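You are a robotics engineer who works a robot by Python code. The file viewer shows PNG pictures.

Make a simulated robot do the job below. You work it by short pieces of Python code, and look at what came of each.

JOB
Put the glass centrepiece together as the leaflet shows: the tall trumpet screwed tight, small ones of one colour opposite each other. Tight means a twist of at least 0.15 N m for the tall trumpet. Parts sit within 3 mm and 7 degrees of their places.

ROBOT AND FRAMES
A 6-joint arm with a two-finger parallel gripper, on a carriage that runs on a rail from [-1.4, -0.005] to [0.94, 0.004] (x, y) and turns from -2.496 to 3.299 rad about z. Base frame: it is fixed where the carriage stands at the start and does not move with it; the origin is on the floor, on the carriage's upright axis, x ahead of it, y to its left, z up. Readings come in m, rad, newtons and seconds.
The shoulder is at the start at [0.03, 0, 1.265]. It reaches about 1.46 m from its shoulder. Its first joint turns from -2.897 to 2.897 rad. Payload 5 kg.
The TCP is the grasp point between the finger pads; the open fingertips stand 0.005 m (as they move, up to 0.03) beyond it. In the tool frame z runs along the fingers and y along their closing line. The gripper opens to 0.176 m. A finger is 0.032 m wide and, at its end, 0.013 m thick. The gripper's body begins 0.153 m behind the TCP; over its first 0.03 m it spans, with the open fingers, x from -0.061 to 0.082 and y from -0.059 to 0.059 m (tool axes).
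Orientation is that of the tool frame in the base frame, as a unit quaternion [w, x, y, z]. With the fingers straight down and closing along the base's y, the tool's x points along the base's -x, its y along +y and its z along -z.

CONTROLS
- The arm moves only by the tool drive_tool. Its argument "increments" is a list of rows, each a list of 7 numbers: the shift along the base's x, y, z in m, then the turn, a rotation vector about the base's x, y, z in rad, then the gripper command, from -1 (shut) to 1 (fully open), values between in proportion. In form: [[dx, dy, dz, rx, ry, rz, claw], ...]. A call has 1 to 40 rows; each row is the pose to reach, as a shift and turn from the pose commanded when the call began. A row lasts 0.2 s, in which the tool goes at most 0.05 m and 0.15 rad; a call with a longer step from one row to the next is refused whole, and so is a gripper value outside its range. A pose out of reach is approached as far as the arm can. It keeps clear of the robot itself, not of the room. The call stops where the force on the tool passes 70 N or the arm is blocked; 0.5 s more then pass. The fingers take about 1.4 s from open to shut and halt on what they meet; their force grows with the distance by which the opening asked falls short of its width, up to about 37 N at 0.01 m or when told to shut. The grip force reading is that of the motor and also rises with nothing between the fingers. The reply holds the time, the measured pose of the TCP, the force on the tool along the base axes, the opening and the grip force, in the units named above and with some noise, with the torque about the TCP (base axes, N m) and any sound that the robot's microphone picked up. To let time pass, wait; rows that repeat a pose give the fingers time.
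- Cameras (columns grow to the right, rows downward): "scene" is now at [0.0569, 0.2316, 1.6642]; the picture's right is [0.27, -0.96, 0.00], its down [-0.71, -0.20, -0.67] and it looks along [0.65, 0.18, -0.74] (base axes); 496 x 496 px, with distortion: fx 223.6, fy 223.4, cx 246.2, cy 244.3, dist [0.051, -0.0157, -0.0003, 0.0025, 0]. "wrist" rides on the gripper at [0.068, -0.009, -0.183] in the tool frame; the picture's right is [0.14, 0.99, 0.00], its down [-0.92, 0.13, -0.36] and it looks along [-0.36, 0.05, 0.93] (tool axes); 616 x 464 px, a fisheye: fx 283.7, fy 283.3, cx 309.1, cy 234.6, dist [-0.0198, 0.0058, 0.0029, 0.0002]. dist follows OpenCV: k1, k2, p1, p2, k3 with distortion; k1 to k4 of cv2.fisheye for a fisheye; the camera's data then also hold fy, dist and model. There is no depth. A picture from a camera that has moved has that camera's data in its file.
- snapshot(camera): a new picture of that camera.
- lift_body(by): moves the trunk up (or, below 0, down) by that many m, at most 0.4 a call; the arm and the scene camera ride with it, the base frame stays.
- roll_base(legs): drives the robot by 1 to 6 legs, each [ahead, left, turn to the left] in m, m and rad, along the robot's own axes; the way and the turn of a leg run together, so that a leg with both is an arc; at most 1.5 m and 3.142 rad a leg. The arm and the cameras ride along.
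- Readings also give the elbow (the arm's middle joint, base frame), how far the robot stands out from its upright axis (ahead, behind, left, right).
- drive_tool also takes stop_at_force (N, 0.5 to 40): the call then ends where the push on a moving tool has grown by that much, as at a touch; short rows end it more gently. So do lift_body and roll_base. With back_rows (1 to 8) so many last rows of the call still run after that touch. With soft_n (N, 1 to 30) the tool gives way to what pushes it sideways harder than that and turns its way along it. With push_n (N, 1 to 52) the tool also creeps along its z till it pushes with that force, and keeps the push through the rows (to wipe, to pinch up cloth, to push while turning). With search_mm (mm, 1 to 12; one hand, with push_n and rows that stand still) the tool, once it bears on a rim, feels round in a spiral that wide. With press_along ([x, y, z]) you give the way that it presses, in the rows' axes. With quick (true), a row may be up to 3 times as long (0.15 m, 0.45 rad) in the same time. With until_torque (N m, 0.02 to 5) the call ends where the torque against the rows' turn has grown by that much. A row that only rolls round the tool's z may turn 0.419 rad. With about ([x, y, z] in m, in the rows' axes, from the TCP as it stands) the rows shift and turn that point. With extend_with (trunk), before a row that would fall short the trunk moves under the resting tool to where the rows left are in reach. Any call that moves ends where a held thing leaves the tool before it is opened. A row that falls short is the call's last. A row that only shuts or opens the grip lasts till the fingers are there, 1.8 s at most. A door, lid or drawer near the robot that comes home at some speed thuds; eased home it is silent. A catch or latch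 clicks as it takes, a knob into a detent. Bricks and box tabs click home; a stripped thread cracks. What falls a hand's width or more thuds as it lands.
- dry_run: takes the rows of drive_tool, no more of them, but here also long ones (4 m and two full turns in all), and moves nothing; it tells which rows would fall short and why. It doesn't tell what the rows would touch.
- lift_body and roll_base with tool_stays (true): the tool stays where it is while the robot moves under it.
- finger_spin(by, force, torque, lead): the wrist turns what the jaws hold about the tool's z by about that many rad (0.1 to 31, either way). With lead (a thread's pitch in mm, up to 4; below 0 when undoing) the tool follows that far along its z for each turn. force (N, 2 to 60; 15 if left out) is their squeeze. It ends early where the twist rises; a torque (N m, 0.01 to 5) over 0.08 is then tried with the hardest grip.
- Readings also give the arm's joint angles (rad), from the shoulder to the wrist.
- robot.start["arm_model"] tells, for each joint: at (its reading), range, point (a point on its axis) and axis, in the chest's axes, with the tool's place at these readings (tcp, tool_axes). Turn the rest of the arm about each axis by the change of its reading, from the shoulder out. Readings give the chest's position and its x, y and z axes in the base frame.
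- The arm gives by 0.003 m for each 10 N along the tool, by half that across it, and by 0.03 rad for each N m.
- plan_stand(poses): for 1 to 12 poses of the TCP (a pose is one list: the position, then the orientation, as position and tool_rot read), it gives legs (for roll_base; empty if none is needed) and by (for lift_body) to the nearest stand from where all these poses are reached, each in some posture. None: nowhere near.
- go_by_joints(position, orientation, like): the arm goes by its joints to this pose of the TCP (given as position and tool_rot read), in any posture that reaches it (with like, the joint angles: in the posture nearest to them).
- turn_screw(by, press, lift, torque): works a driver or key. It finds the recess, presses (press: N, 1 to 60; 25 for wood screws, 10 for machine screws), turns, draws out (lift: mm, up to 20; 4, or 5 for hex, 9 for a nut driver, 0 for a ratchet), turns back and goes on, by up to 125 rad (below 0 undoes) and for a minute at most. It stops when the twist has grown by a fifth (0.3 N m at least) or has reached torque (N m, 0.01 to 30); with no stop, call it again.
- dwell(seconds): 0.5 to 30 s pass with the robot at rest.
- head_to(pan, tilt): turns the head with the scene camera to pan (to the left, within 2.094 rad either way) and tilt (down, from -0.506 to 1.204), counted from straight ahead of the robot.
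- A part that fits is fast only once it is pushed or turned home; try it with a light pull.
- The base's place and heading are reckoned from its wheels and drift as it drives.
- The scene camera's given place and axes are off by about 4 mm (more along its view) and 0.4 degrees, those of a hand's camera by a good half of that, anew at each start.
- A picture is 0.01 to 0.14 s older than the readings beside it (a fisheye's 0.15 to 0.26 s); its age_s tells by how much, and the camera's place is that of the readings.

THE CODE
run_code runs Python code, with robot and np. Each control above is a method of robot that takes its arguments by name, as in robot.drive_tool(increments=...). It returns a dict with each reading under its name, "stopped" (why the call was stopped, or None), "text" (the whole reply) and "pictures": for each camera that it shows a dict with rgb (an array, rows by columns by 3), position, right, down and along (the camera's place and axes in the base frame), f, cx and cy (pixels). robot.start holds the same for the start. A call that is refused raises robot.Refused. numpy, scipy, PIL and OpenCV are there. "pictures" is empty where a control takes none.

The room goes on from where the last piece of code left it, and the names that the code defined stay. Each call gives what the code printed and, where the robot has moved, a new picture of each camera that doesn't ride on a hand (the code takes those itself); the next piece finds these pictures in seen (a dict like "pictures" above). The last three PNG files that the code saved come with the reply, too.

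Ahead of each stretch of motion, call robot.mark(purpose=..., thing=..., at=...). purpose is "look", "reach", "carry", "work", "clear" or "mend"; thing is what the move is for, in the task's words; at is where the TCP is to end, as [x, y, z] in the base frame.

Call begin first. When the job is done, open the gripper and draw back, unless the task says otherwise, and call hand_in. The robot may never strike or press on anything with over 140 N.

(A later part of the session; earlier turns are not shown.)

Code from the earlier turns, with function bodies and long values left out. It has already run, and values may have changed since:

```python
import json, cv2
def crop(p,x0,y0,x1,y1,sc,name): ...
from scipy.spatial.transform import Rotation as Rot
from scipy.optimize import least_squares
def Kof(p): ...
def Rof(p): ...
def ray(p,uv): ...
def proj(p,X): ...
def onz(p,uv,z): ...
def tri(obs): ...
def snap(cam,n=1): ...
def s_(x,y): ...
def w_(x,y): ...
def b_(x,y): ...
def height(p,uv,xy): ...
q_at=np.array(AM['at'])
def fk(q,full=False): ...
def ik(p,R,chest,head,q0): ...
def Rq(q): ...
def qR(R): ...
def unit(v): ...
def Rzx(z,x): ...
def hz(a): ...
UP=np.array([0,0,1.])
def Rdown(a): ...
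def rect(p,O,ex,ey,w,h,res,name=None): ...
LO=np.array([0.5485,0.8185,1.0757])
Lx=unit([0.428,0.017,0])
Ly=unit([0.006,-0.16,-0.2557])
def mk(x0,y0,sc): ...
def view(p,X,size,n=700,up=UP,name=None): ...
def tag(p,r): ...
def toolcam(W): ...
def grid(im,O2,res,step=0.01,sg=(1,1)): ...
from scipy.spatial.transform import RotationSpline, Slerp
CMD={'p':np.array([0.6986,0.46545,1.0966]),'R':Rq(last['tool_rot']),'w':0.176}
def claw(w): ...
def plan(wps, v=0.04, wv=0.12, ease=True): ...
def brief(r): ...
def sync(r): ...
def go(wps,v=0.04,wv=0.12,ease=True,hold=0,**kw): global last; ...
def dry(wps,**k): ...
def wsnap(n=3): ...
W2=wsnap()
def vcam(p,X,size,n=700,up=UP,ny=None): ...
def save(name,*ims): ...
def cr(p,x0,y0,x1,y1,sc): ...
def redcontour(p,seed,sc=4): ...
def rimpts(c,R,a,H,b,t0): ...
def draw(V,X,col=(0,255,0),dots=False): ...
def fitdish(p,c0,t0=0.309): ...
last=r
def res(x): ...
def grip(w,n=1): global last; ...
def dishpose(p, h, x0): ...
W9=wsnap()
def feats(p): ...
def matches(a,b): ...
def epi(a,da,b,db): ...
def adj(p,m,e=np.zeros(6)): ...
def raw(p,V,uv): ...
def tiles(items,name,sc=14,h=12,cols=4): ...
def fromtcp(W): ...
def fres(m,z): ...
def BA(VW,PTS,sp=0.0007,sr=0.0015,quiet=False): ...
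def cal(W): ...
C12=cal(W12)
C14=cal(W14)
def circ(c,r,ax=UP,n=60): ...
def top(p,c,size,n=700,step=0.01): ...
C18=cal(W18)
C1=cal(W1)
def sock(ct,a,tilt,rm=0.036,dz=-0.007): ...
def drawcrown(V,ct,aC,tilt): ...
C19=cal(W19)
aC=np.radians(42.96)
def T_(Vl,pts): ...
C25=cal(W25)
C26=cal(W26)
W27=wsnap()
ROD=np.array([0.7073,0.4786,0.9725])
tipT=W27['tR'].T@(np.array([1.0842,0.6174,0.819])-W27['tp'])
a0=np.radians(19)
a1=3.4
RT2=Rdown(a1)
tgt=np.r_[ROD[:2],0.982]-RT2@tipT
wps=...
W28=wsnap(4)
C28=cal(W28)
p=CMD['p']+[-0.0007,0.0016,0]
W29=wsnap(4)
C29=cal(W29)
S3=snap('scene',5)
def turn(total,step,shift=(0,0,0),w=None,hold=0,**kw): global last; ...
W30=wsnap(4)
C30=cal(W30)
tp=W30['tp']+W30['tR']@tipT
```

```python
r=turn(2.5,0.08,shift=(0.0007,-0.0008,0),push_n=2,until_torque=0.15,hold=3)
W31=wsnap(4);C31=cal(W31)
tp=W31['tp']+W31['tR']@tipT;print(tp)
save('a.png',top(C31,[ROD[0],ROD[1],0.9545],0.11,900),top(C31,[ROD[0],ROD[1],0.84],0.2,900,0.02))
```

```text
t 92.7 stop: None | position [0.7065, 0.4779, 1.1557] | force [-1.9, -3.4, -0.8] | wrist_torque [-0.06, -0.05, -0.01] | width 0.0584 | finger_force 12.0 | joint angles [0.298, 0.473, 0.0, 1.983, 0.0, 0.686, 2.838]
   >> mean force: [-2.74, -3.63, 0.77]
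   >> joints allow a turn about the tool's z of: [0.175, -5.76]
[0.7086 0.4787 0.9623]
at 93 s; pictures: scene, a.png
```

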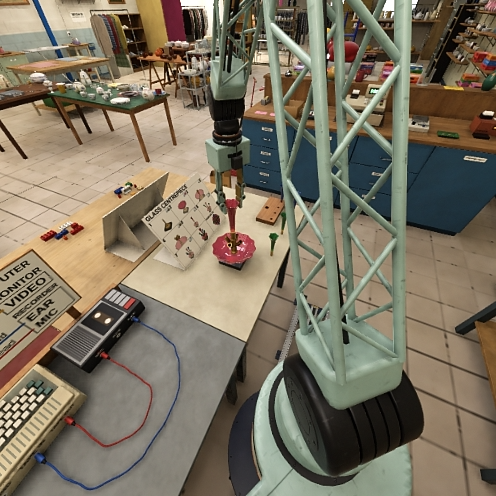

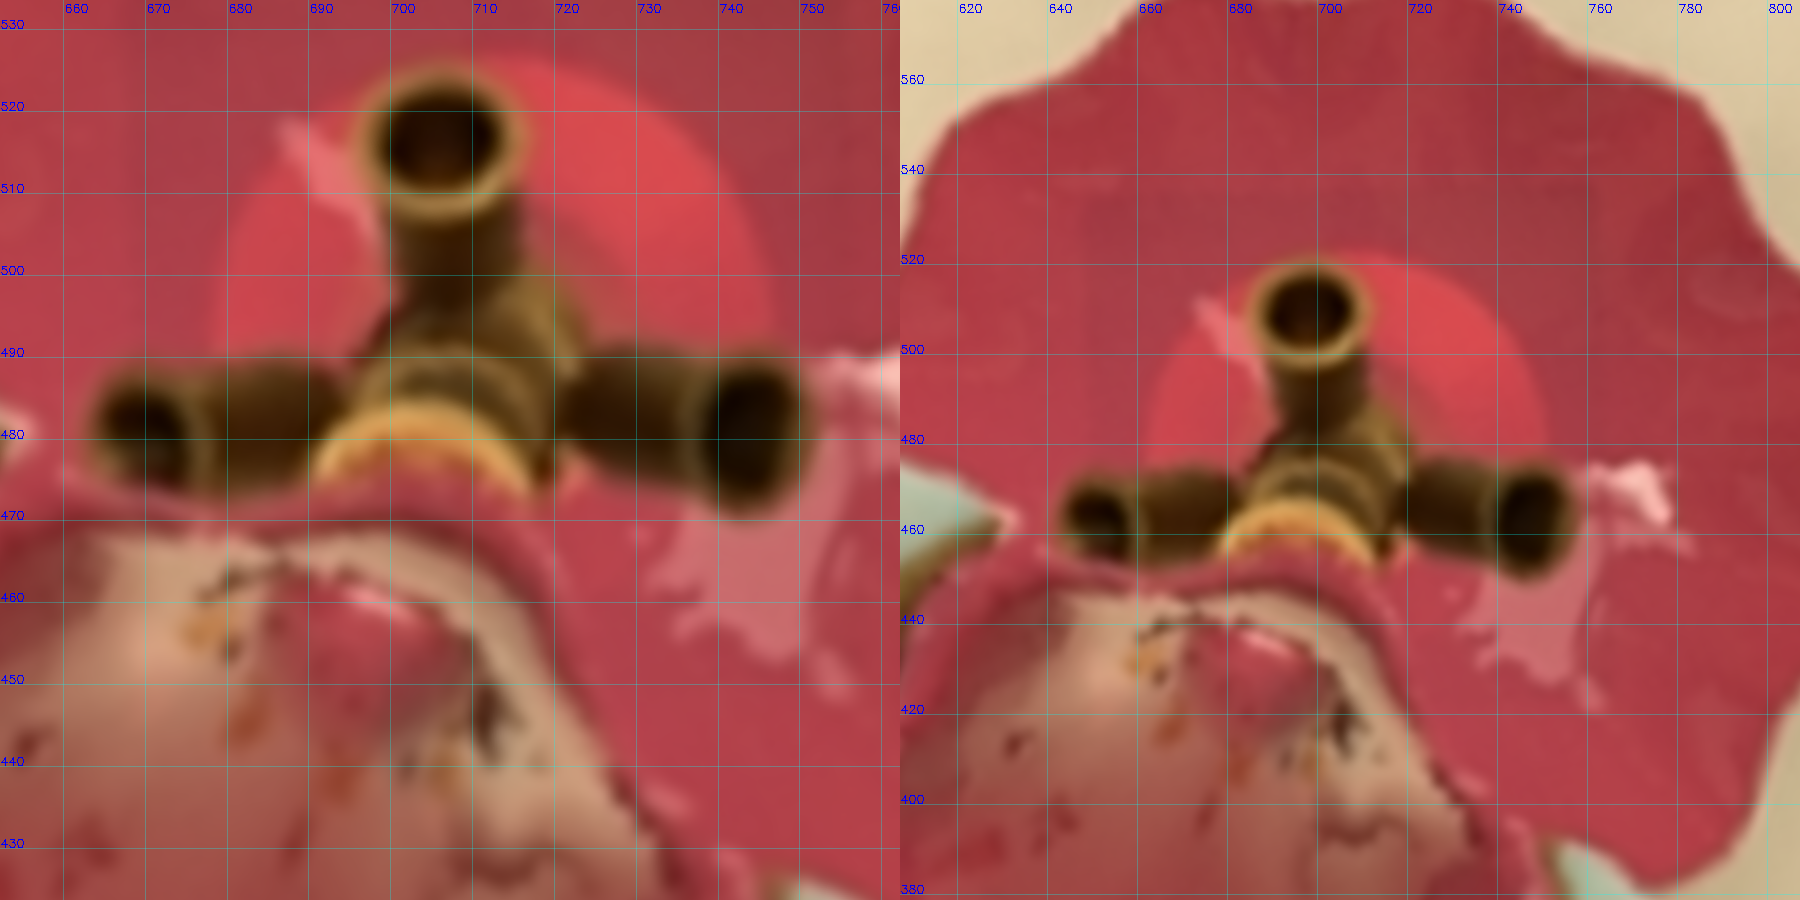

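```python
r=robot.finger_spin(by=14,force=12,torque=0.25,lead=1.0);last=r;sync(r);print(r['text'])
W32=wsnap(4);C32=cal(W32)
save('a.png',top(C32,[ROD[0],ROD[1],0.9545],0.11,900),top(C32,[ROD[0],ROD[1],1.149],0.11,900));crop(W32,0,0,616,464,2,'b.png')
```

```text
time: 139.2
position: [0.7074, 0.4789, 1.1532]
tool_rot: [-0.002, -0.316, 0.949, 0.004]
force: [0.6, -0.1, 0.6]
mean force: [0.06, -0.24, 0.15]
wrist_torque: [0.0, 0.0, -0.02]
width: 0.0726
finger_force: 0.0
joint angles: [0.302, 0.476, 0.0, 1.981, 0.012, 0.682, 0.086]
elbow: [0.464, 0.2535, 1.8195]
trunk travel left (down, up): [-0.232, 0.118]
robot x, y, heading: [0.1968, 0.0003, 1.044]
stands out: [0.737, 1.047, 1.642, 0.905]
chest position: [0.1979, 0.0001, 1.2653]
chest axes: [[0.5063, 0.8623, 0.0], [-0.8623, 0.5063, 0.0], [0.0, 0.0, 1.0]]
head pan, tilt: [-0.602, 0.801]
fingers rolled: 13.422
strokes: 7
stopped: the twist at the wrist rose to the torque asked for
at 139 s; pictures: scene, a.png, b.png
```

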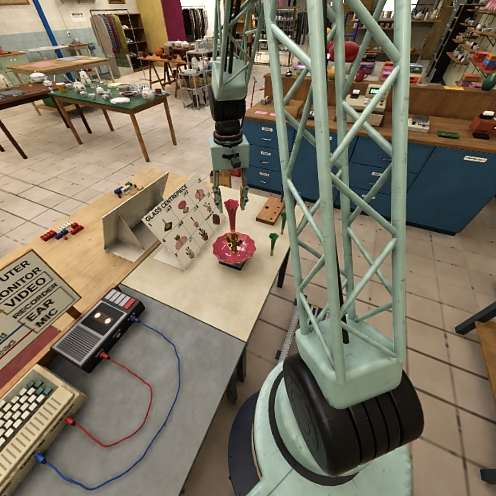

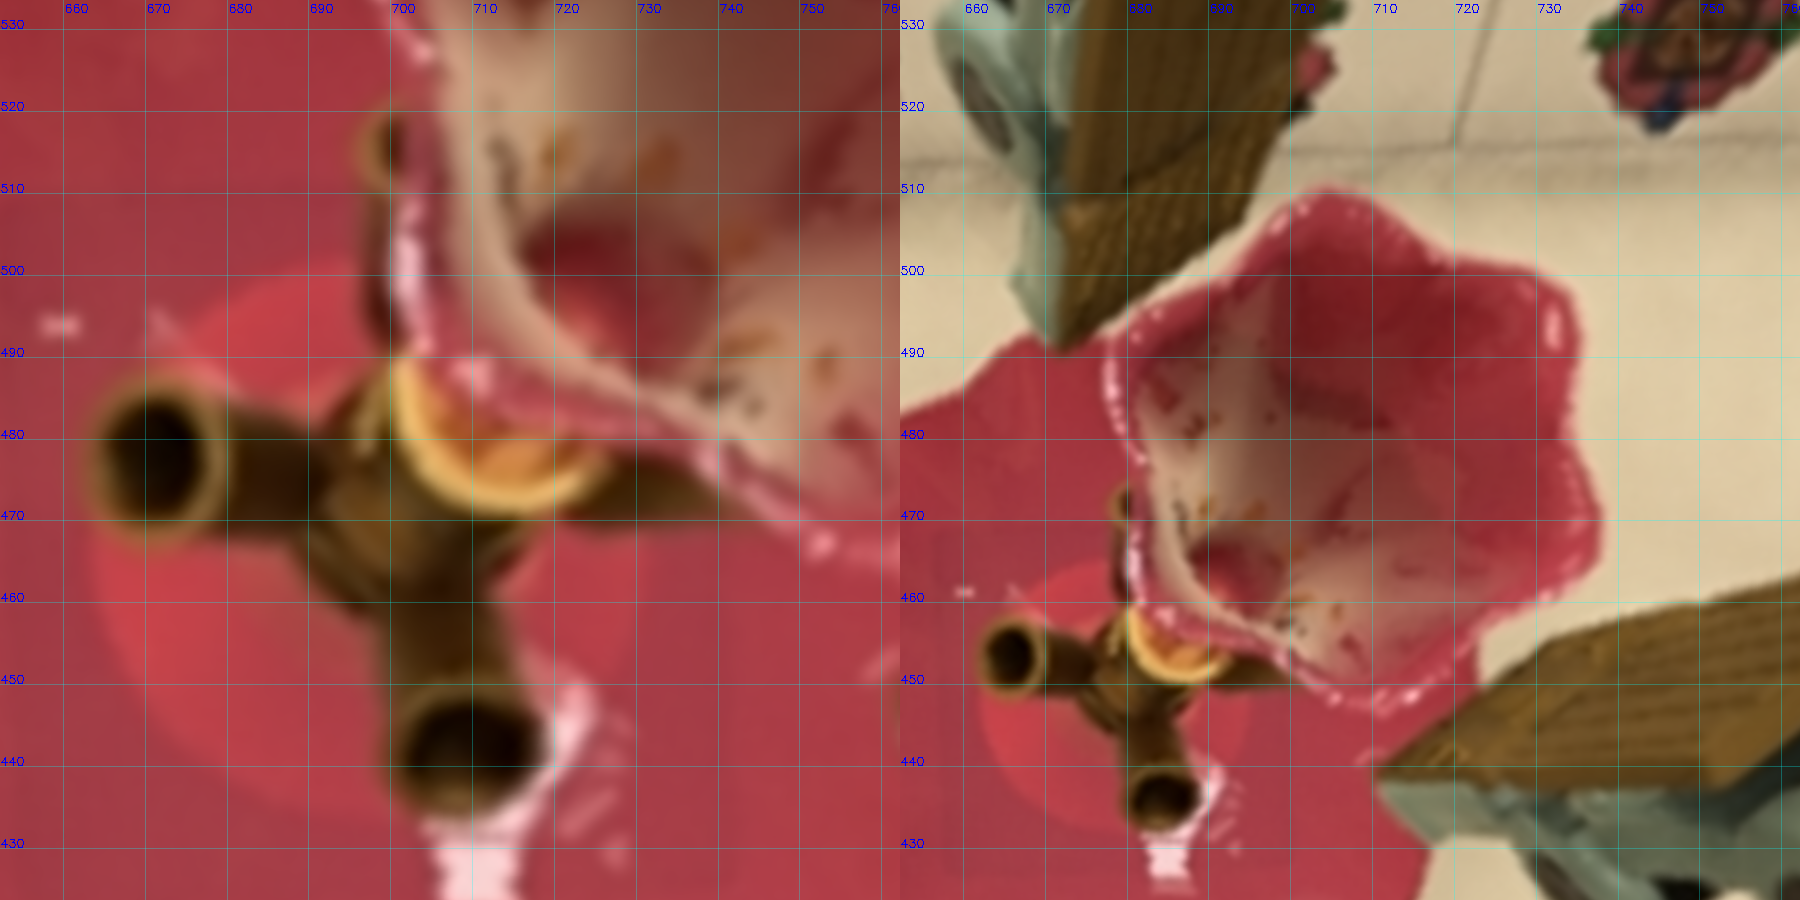

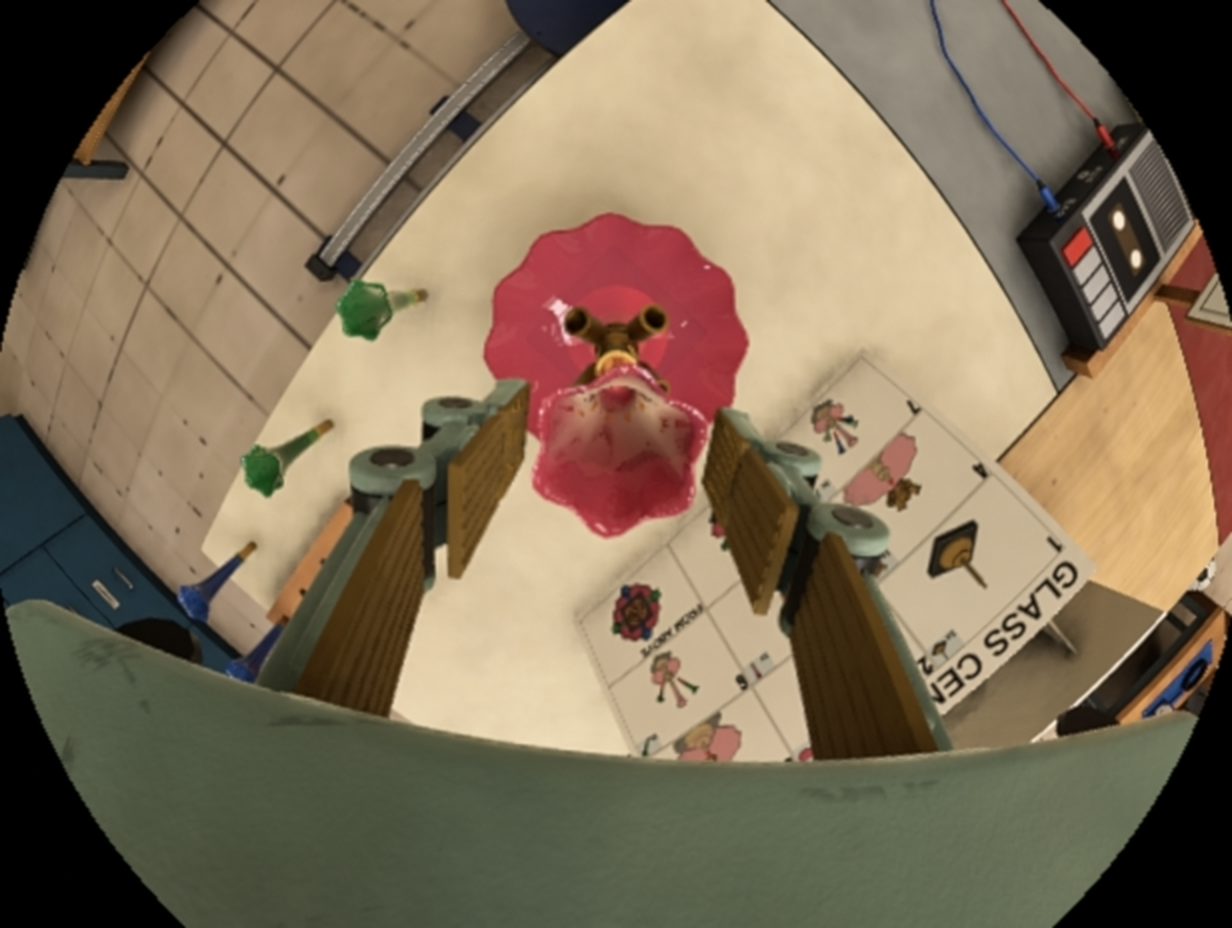

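```python
from scipy.optimize import minimize
from scipy import ndimage as ndi
ct0=np.array([0.9142,0.4595,0.8564])
VK=[vcam(c,ct0-UP*0.012,0.12,480) for c in (C14,C18,C19)]
MK=[]
for V in VK:
    im=V['rgb'].astype(float);B=im[...,2]
    hard=(B/(im[...,0]+1)<0.56)|(B<45);hard=ndi.binary_fill_holes(ndi.binary_closing(hard,iterations=3))
    lab,_=ndi.label(hard);hard=lab==lab[240,240]
    out=~ndi.binary_dilation(hard,iterations=6);inn=ndi.binary_erosion(hard,iterations=5)
    bg=B[tuple(ndi.distance_transform_edt(~out,return_indices=True)[1])];fg=B[tuple(ndi.distance_transform_edt(~inn,return_indices=True)[1])]
    m=(((bg-B)/(bg-fg+1e-6)>0.5)&~out)|inn;MK.append(ndi.binary_fill_holes(m))
CK=[max(cv2.findContours(m.astype(np.uint8),cv2.RETR_EXTERNAL,cv2.CHAIN_APPROX_NONE)[0],key=len)[::4,0].astype(float) for m in MK]
from scipy.spatial import ConvexHull
def parts(c,a,t,rm,dz,r1,r2,L,rh):
    P=[np.vstack([circ(c-UP*0.002,rh,n=24),circ(c-UP*0.036,rh,n=24),circ(c,0.012,n=24)])]
    for k in range(4):
        m,ax=sock(c,a+k*np.pi/2,t,rm,dz)
        P+=[np.vstack([circ(m,r1,ax,24),circ(m-0.004*ax,r2,ax,24)]),np.vstack([circ(m-0.004*ax,r2,ax,24),circ(m-L*ax,r2,ax,24)])]
    return P
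def res(x):
    o=[]
    for i,(V,C) in enumerate(zip(VK,CK)):
        D=[]
        for P in parts(ct0,*x[:8]):
            eq=ConvexHull(proj(V,P)+x[8+2*i:10+2*i]).equations;D.append((C@eq[:,:2].T+eq[:,2]).max(1))
        o.append(np.min(D,0))
    return np.concatenate(o)
s=least_squares(res,[aC,0.55,0.0363,-0.006,0.0105,0.0085,0.03,0.014]+[0]*6,x_scale=[.01,.01]+[.0003]*6+[1]*6,loss='soft_l1')
print(np.degrees(s.x[:2]),s.x[2:],np.std(s.fun))
for i,V in enumerate(VK):
    im=np.ascontiguousarray(V['rgb'])
    for P in parts(ct0,*s.x[:8]):
        u=proj(V,P)+s.x[8+2*i:10+2*i];cv2.polylines(im,[np.round(u[ConvexHull(u).vertices]).astype(np.int32)],True,(0,255,0),1)
    for c in CK[i].astype(int): im[c[1],c[0]]=(255,0,0)
    V['rgb']=im
save('a.png',*VK)
B1=np.array([1.232,0.417,0.89]);B2=np.array([1.19,0.327,0.89])
VB1=[vcam(c,B1,0.08,360,ny=760) for c in (C12,cal(W2),C25,C26,cal(W9))];save('b.png',*VB1)
VB2=[vcam(c,B2,0.08,360,ny=760) for c in (C12,C1,C25,C26,C32)];save('c.png',*VB2)
```

```text
[42.8394 35.4563] [ 0.0365 -0.0055  0.0106  0.0087  0.031   0.0138 -9.4245 10.2018 -3.966   6.3775  1.7572 -0.5582] 2.858376830612276
at 139 s; pictures: a.png, b.png, c.png
```

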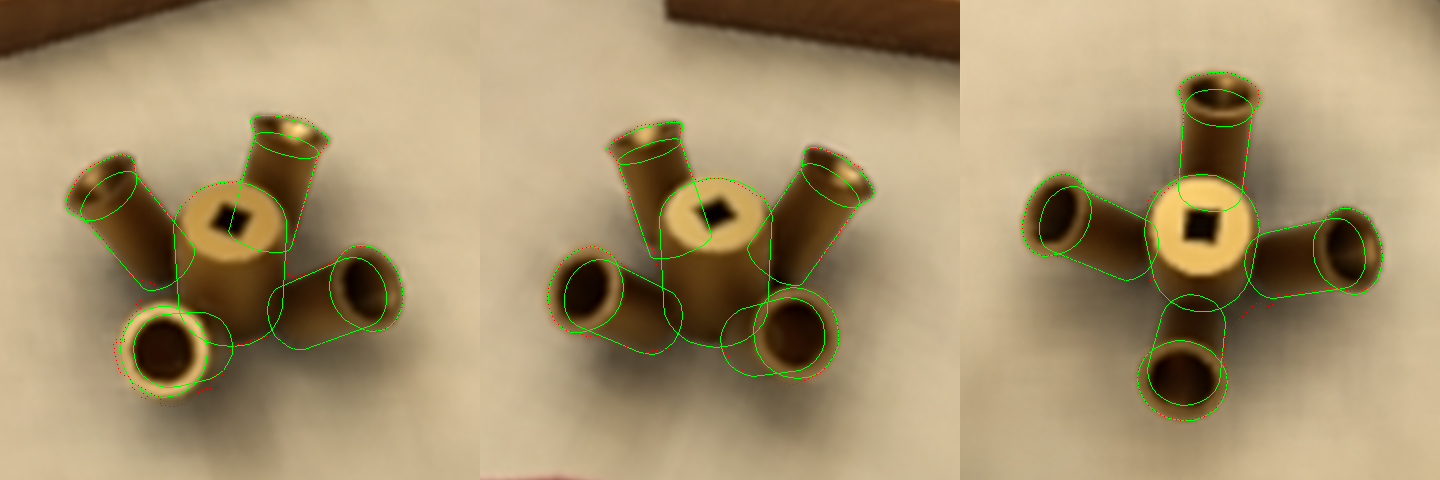

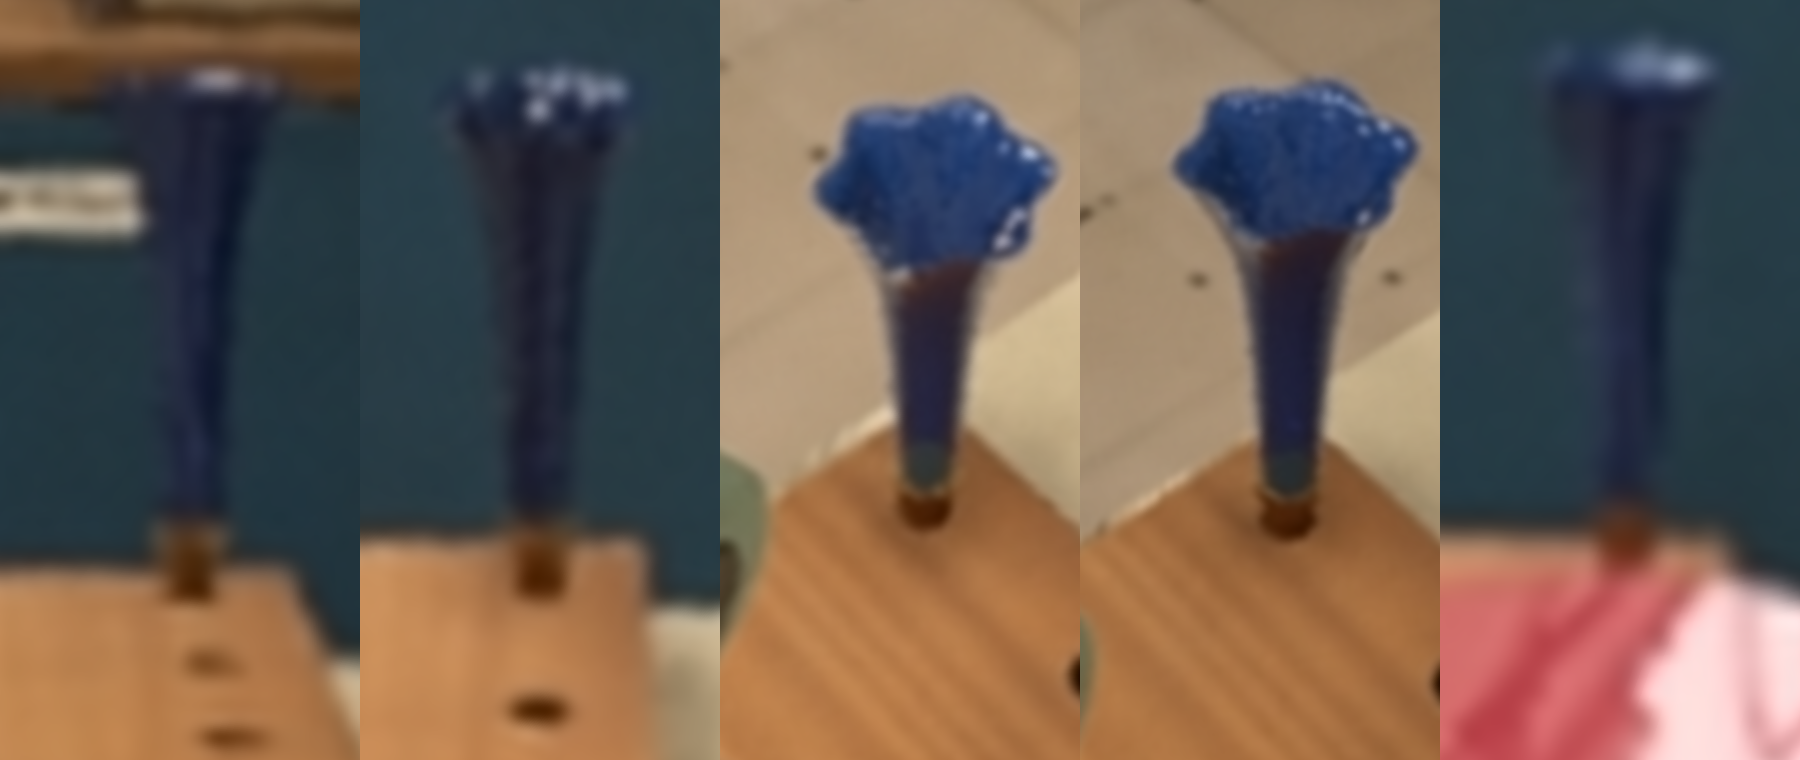

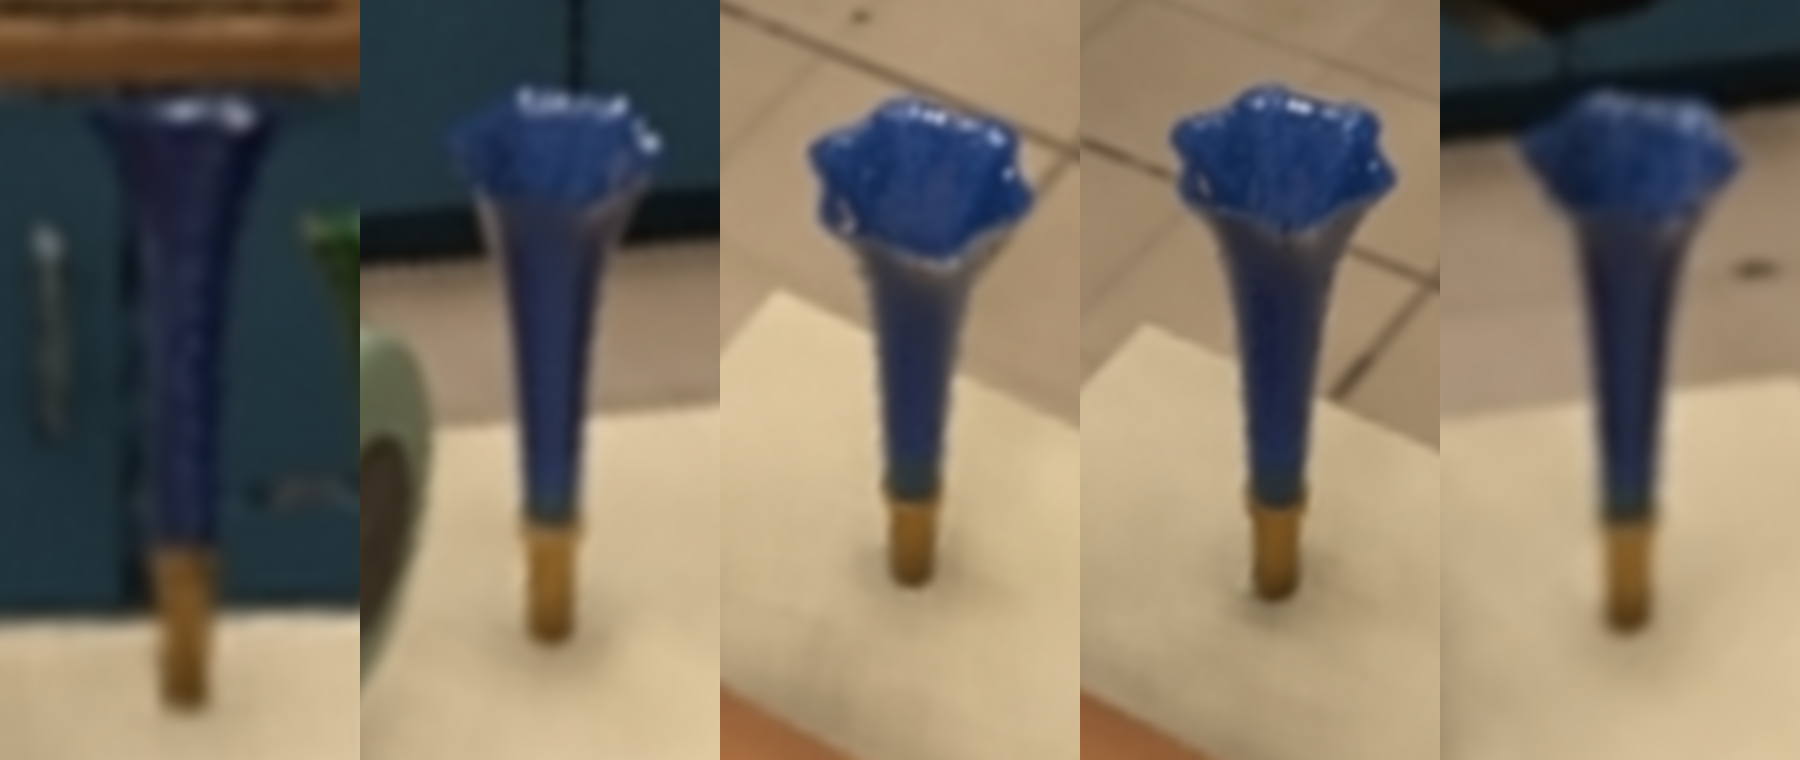

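```python
print('b1 top',T_(VB1,[(192,85),(540,103),(936,182),(1296,160),(1630,68)]),'collar',T_(VB1,[(192,525),(541,528),(926,478),(1288,486)]))
print('b2 top',T_(VB2,[(186,113),(555,142),(922,176),(1283,157),(1630,153)]),'base',T_(VB2,[(185,704),(550,632),(911,572),(1276,587),(1627,620)]))
G1=np.array([0.8054,0.3222,0.9522]);G2=np.array([0.9763,0.3254,0.9522])
B1=T_(VB1,[(192,85),(540,103),(936,182),(1296,160),(1630,68)])[0];B2=T_(VB2,[(186,113),(555,142),(922,176),(1283,157),(1630,153)])[0]
save('a.png',top(C28,G1,0.07,440),top(C19,G2,0.07,440),top(C25,B2,0.07,440),top(C25,B1,0.07,440))
CT=np.array([0.7075,0.479,0.960]);TL=np.radians(35);aK=np.radians(2.0)
chest=np.array([0.1979,0.0001,1.2653]);hd=np.arctan2(0.8623,0.5063)
for k in range(4):
    m,ax=sock(CT,aK+k*np.pi/2,TL,0.0365,-0.0055)
    for sg in (1,-1):
        R=Rzx(-ax,sg*hz(aK+k*np.pi/2+np.pi/2))
        b=min([ik(m+0.15*ax,R,chest,hd,[0.3,0.7,0,2,0,0.5,q7]) for q7 in(-2,0,2)],key=lambda t:round(t[1],4)+1e-6*np.abs(t[0]).sum())
        print(k,sg,'yaw',np.round(np.degrees(np.arctan2(-R[1,0],-R[0,0]))),np.round(b[0],2),round(b[1],4))
for X in (B1,B1+UP*0.06,B1+UP*0.12): print(ik(X,Rdown(0.4),chest,hd,q_at))
```

```text
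b1 top (array([1.2239, 0.4151, 0.9587]), [array([ -1.5, -11.7]), array([ 8.2, -7.6]), array([-2.2,  3.8]), array([-2.2,  2.5]), array([-1.1, 15.1])]) collar (array([1.2238, 0.4155, 0.8583]), [array([-3.5,  1.7]), array([ 5. , -3.3]), array([0.9, 1.6]), array([-1.2,  0.6])])
b2 top (array([1.187 , 0.3248, 0.9519]), [array([  5.9, -10.6]), array([-3. ,  7.1]), array([-3.9, -0.5]), array([-4.8,  1. ]), array([2.5, 5.5])]) base (array([1.1874, 0.3253, 0.8172]), [array([ 3.9, -4.4]), array([-1.9,  0.8]), array([0.8, 0.1]), array([-4.2,  1.3]), array([1.5, 3.4])])
0 1 yaw -88.0 [0.52 0.92 0.   1.36 0.27 1.42 1.94] 0.0
0 -1 yaw 92.0 [ 0.52  0.92  0.    1.36  0.27  1.42 -1.2 ] 0.0
1 1 yaw 2.0 [ 0.03  0.89  0.    1.44 -0.34  1.35  1.14] 0.0
1 -1 yaw -178.0 [ 0.03  0.89  0.    1.44 -0.34  1.35 -2.  ] 0.0
2 1 yaw 92.0 [-0.14  0.52  0.    2.47 -1.77  0.56  1.3 ] 0.0
2 -1 yaw -88.0 [-0.14  0.52  0.    2.47  1.37 -0.56  1.3 ] 0.0
3 1 yaw -178.0 [ 0.77  0.54  0.    2.37 -1.67 -0.6  -1.17] 0.0
3 -1 yaw 2.0 [ 0.77  0.54  0.    2.37  1.47  0.6  -1.17] 0.0
(array([ 0.6724,  1.2495,  0.    ,  0.7087,  0.0001,  1.1834, -0.0326]), np.float64(4.272843108603578e-09))
(array([ 0.6724,  1.2033,  0.    ,  0.6871,  0.0001,  1.2513, -0.0326]), np.float64(1.2652653332854925e-08))
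(array([ 0.6724,  1.1682,  0.    ,  0.6397,  0.0001,  1.3338, -0.0326]), np.float64(1.5375325247122838e-12))
at 139 s; pictures: a.png
```

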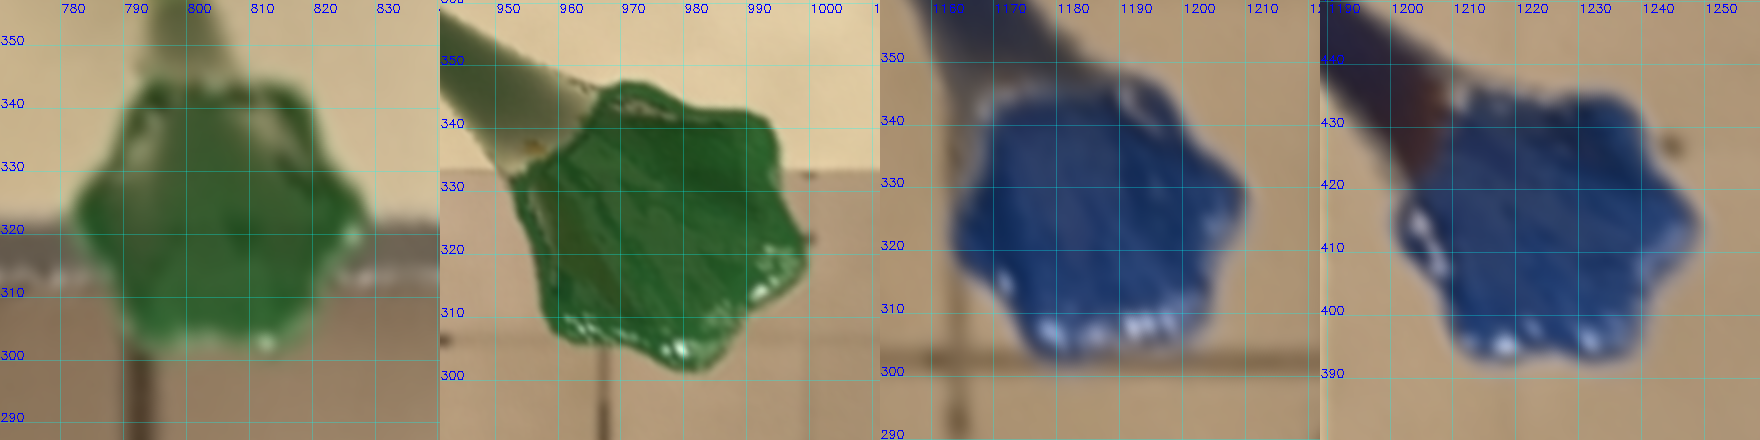

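```python
CMD['w']=0.0726;p=CMD['p'].copy()
robot.mark(purpose='reach',thing='first small green trumpet',at=[float(G1[0]),float(G1[1]),0.957])
RG1=Rdown(np.radians(59))
r=go([([p[0],p[1],1.187],None,None),([0.74,0.427,1.2],Rdown(np.radians(44)),None),([0.79,0.347,1.16],Rdown(np.radians(54)),None),([G1[0],G1[1],0.998],RG1,0.064)],v=0.03,hold=2)
W33=wsnap();C33=cal(W33)
save('a.png',top(C33,G1,0.07,700),top(C33,[G1[0],G1[1],0.819],0.07,700));crop(W33,0,0,616,464,2,'b.png')
```

```text
t 142.7 stop: None | position [0.8056, 0.323, 0.9978] | force [-0.5, 1.0, 0.1] | wrist_torque [0.05, -0.04, -0.01] | width 0.0653 | finger_force 0.0 | joint angles [0.574, 0.667, 0.0, 2.075, -0.002, 0.396, -0.562]
   >> mean force: [0.15, 0.36, -0.72]
   >> joints allow a turn about the tool's z of: [3.491, -2.443]
   rows 17 err mm [ 0.2  0.8 -0.2] rot [ 0.001 -0.002 -0.003]
at 143 s; pictures: scene, a.png, b.png
```

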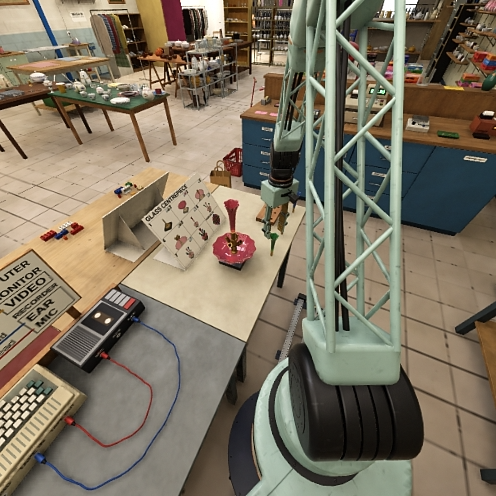

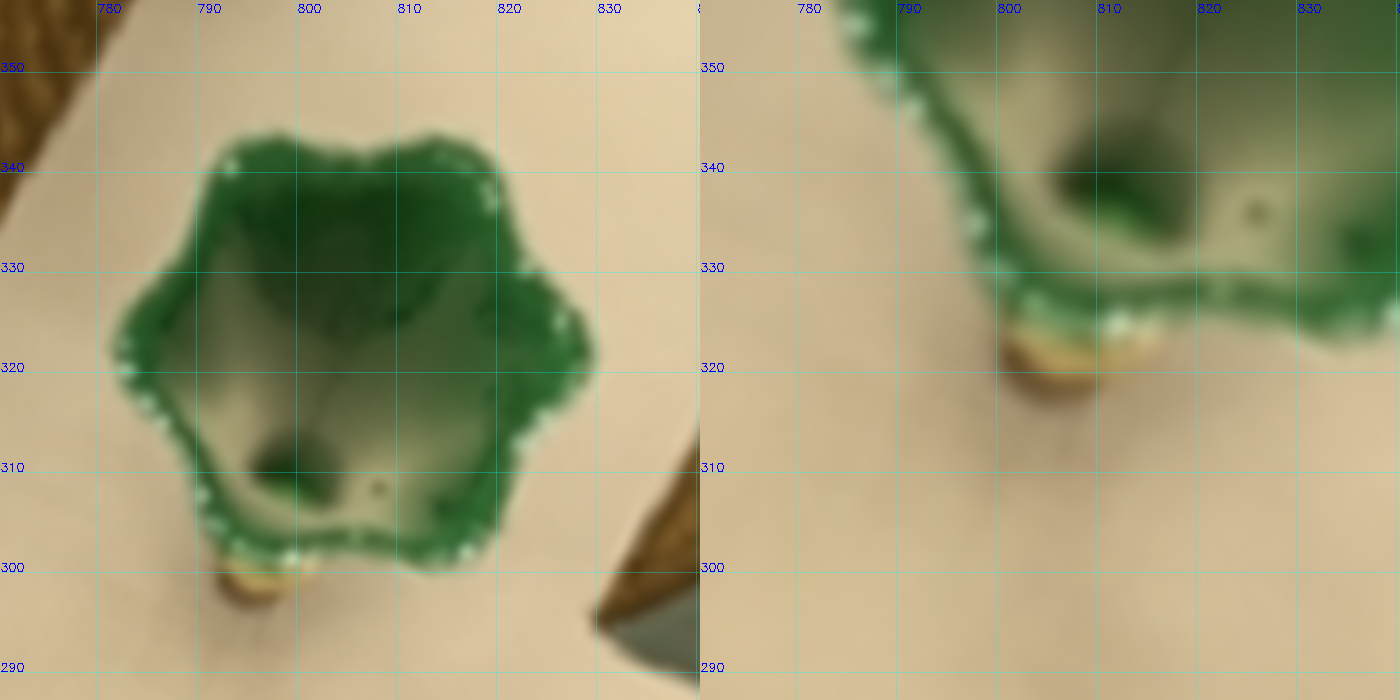

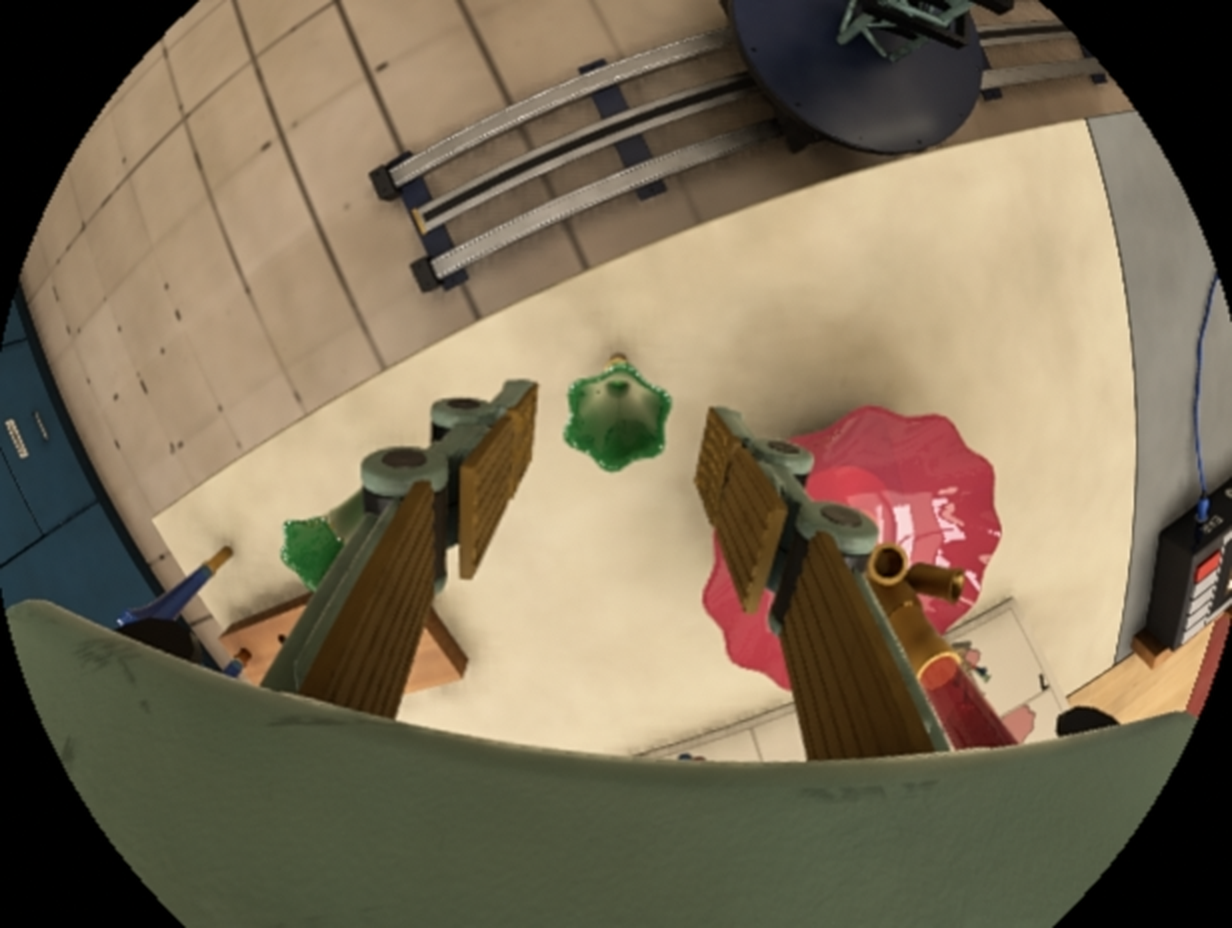

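```python
G1=np.array([0.8057,0.3219,0.9522])
r=go([([G1[0]-0.0002,G1[1]-0.0002,0.956],None,0.058)],v=0.015,hold=2);W34=wsnap(2)
r=grip(0.036);W35=wsnap();C35=cal(W35)
save('a.png',top(cal(W34),G1,0.06,600),top(C35,G1,0.06,600),top(C35,[G1[0],G1[1],0.819],0.06,600))
def drawcrown(V,c,a,ks=range(4)):
    for k in ks:
        m,ax=sock(c,a+k*np.pi/2,TL,0.0365,-0.0055);draw(V,circ(m,0.0105,ax));draw(V,m,dots=True)
    draw(V,circ(c,0.012))
V=vcam(C33,CT,0.13,800);drawcrown(V,CT,aK);V2=vcam(C35,CT,0.13,800);drawcrown(V2,CT,aK);save('b.png',V,V2)
```

```text
t 144.2 stop: None | position [0.8041, 0.32, 0.9554] | force [0.0, 0.2, -0.5] | wrist_torque [0.03, 0.03, 0.01] | width 0.0584 | finger_force 0.0 | joint angles [0.576, 0.73, 0.0, 2.086, -0.002, 0.326, -0.564]
   >> mean force: [-0.06, 0.14, 0.61]
   >> joints allow a turn about the tool's z of: [3.491, -2.443]
   rows 7 err mm [-1.4 -1.7 -0.6] rot [ 0.002  0.001 -0.003]
t 145.0 stop: None | position [0.8042, 0.3201, 0.9553] | force [0.2, -0.4, 1.0] | wrist_torque [0.02, 0.02, 0.0] | width 0.0424 | finger_force 17.0 | joint angles [0.576, 0.73, 0.0, 2.086, -0.002, 0.326, -0.562]
   >> mean force: [-0.04, 0.04, 0.04]
   >> joints allow a turn about the tool's z of: [3.491, -2.443]
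at 145 s; pictures: scene, a.png, b.png
```

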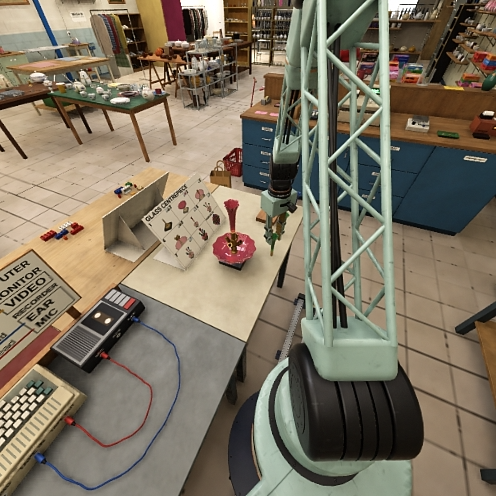

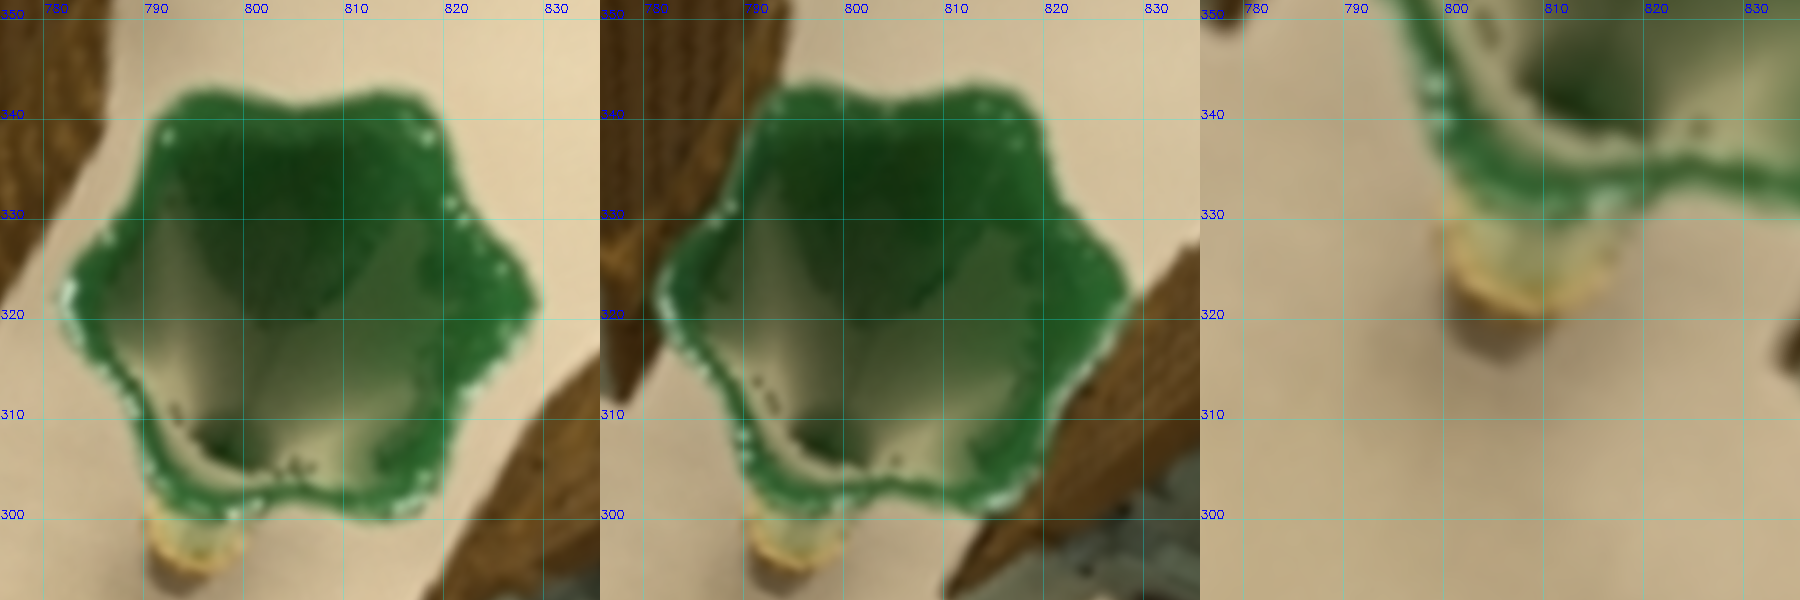

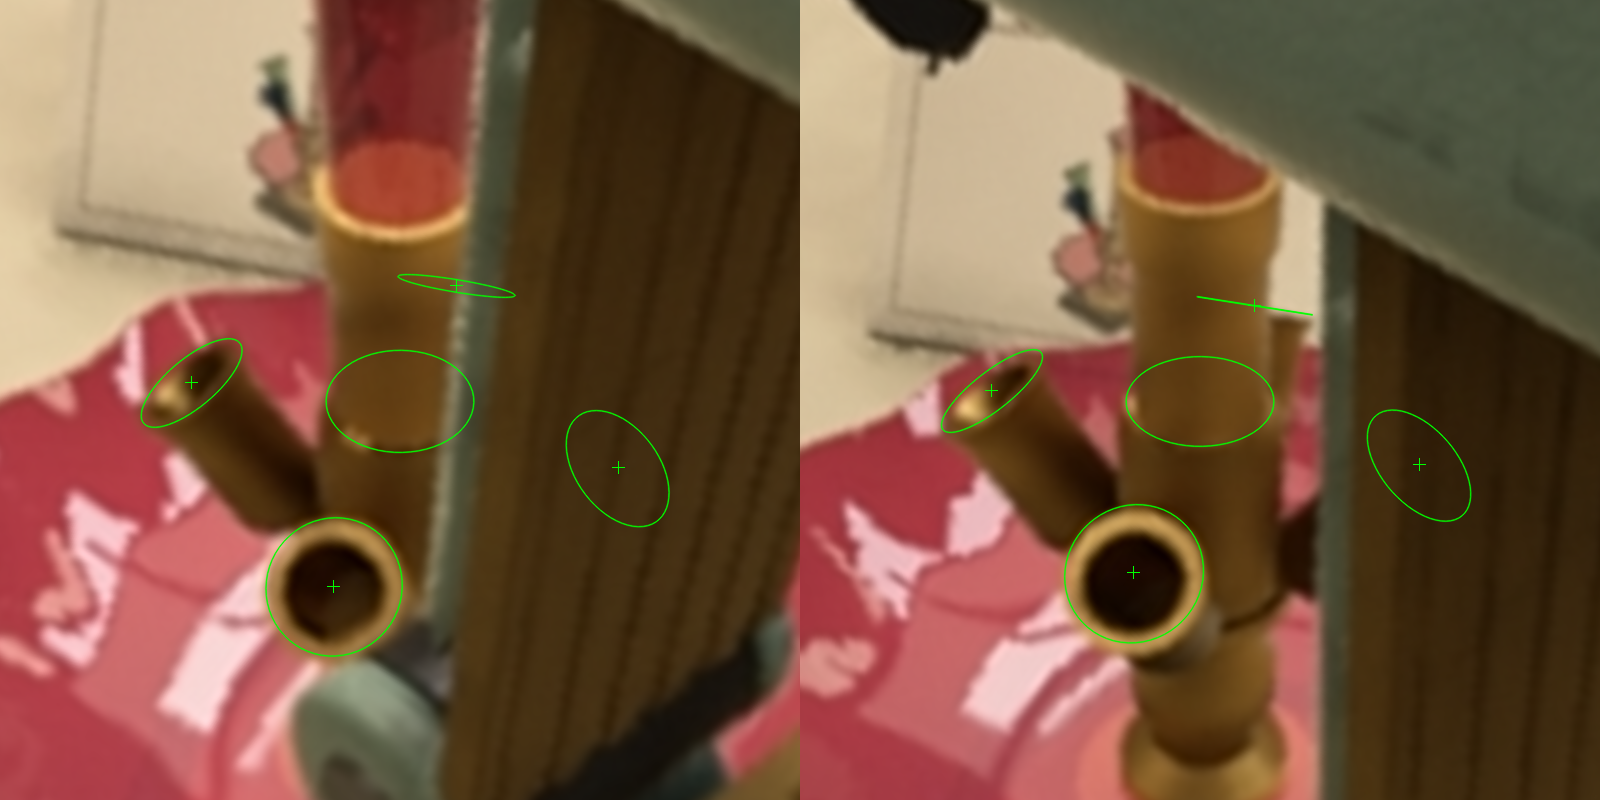

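```python
CT=np.array([0.7075,0.479,0.9593])
def SK(k): return sock(CT,aK+k*np.pi/2,TL,0.0365,-0.0055)
sS=np.array([0,0.015,0.03,0.05,0.07,0.09,0.11,0.125]);rS=np.array([0.006,0.006,0.007,0.008,0.009,0.011,0.015,0.024])
def trump(tip,ax): return np.c_[np.array(tip)+np.outer(sS,ax),rS]
def obstacles(inst,stand):
    O=[np.c_[CT+np.outer([-0.06,-0.03,0,0.02,0.04,0.06,0.08,0.1,0.12,0.14,0.16,0.18],UP),[.016,.016,.014,.012,.012,.012,.013,.014,.015,.018,.023,.033]]]
    O.append(np.c_[circ([CT[0],CT[1],0.9],0.1),np.full(60,0.005)])
    for k in inst: m,ax=SK(k);O.append(trump(m-0.028*ax,ax))
    for X in stand: O.append(trump(X-UP*0.133,UP))
    u,v=np.meshgrid(np.linspace(0,0.43,22),np.linspace(0,0.3,16));O.append(np.c_[LO-[0.005,0.008,0]+np.outer(u.ravel(),Lx)+np.outer(v.ravel(),Ly),np.full(u.size,0.005)])
    return np.vstack(O)
def handpts(w):
    P=[]
    for s_ in(-1,1):
        for x in(-0.01,0.01):
            for y,z,r_ in((0.006,0.023,0.009),(0.006,0.005,0.009),(0.017,-0.01,0.014),(0.012,-0.035,0.013),(0.018,-0.063,0.014),(0.02,-0.1,0.015)): P.append([x,s_*(w/2+y),z,r_])
    for x in(-0.045,0,0.045,0.07):
        for y in(-0.045,0,0.045): P.append([x,y,-0.17,0.025])
    return np.array(P)
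def clearance(wps,O,tip=None,**k):
    rows,_=plan(wps,**k);out=[]
    for r_ in rows:
        p=CMD['p']+r_[:3];R=Rot.from_rotvec(r_[3:6]).as_matrix()@CMD['R'];H=handpts((r_[6]+1)*0.088)
        if tip is not None: H=np.vstack([H,trump(tip,[0,0,-1])])
        X=H[:,:3]@R.T+p;out.append((np.linalg.norm(X[:,None]-O[None,:,:3],axis=2)-H[:,3:4]-O[None,:,3]).min())
    print('clear mm',np.round(np.array(out)*1000).astype(int));return min(out)
def bytip(tipT,R0,R1,pts):
    S_=Slerp([0,1],Rot.from_matrix([R0,R1]));o=[]
    for X,f in pts: R=S_(f).as_matrix();o.append((np.array(X)-R@tipT,R,None))
    return o
def inhand(W,tip,mouth):
    t=W['tR'].T@(np.array(tip)-W['tp']);d=unit(W['tR'].T@(np.array(tip)-mouth));return t,Rzx(d,[1,0,0])
tipT,Rin=inhand(W35,[0.8057,0.3215,0.819],[0.8050,0.3221,0.9522]);print(tipT,Rin[:,2])
m,ax=SK(2);RI=Rzx(-ax,hz(aK+1.5*np.pi))@Rin.T
wps=bytip(tipT,CMD['R'],RI,[([0.804,0.32,0.88],0),([0.765,0.33,0.95],0.15),([0.67,0.405,0.99],0.7),(m+0.03*ax,1),(m+0.008*ax,1)])
c=clearance(wps,obstacles([],[G2,B1,B2]),tipT,v=0.03);dry(wps,v=0.03)
assert c>0.015
robot.mark(purpose='carry',thing='first small green trumpet',at=list(map(float,m-0.028*ax-RI@tipT)))
r=go(wps,v=0.03,wv=0.1,hold=3);W36=wsnap(4);C36=cal(W36)
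def sockview(W,k,name,tipT=None):
    C=cal(W);m,ax=SK(k);tg=hz(aK+k*np.pi/2+np.pi/2);rd=np.cross(tg,ax);ims=[]
    tp=W['tp']+W['tR']@tipT;print('tip rel mouth (radial,tang,axial) mm',np.round(np.array([rd,tg,ax])@(tp-m)*1000,1))
    s0=(tp-m)@ax
    for s_,rr in((0,(0.0105,0.0075)),(s0,(0.0055,)),(s0+0.034,(0.0072,))):
        im=rect(C,m+s_*ax-0.02*rd+0.02*tg,rd,-tg,0.04+1e-9,0.04+1e-9,0.04/560);im=grid(im,(-0.02,0.02),0.04/560,0.005,(1,-1))
        for r_ in rr: cv2.circle(im,(280,280),int(round(r_/0.04*560)),(255,255,255),1,cv2.LINE_AA)
        ims.append(im)
    save(name,*ims)
sockview(W36,2,'a.png',tipT);crop(W36,0,0,616,464,2,'b.png')
```

```text
[-0.002  -0.0006  0.1363] [ 0.0011 -0.0068  1.    ]
clear mm [60 71 74 72 68 67 66 65 67 55 49 46 42 37 30 21]
16 every row is in reach
t 149.0 stop: None | position [0.5904, 0.4734, 1.0716] | force [0.6, 0.3, -1.1] | wrist_torque [-0.01, 0.0, -0.02] | width 0.0424 | finger_force 17.4 | joint angles [-0.127, 0.525, 0.0, 2.468, -1.791, 0.55, 1.307]
   >> mean force: [0.37, 0.0, -0.71]
   >> joints allow a turn about the tool's z of: [1.571, -4.363]
   rows 19 err mm [ 1.7  0.7 -0.6] rot [-0.004  0.007  0.002]
tip rel mouth (radial,tang,axial) mm [-0.1 -0.4  6.5]
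at 149 s; pictures: scene, a.png, b.png
```

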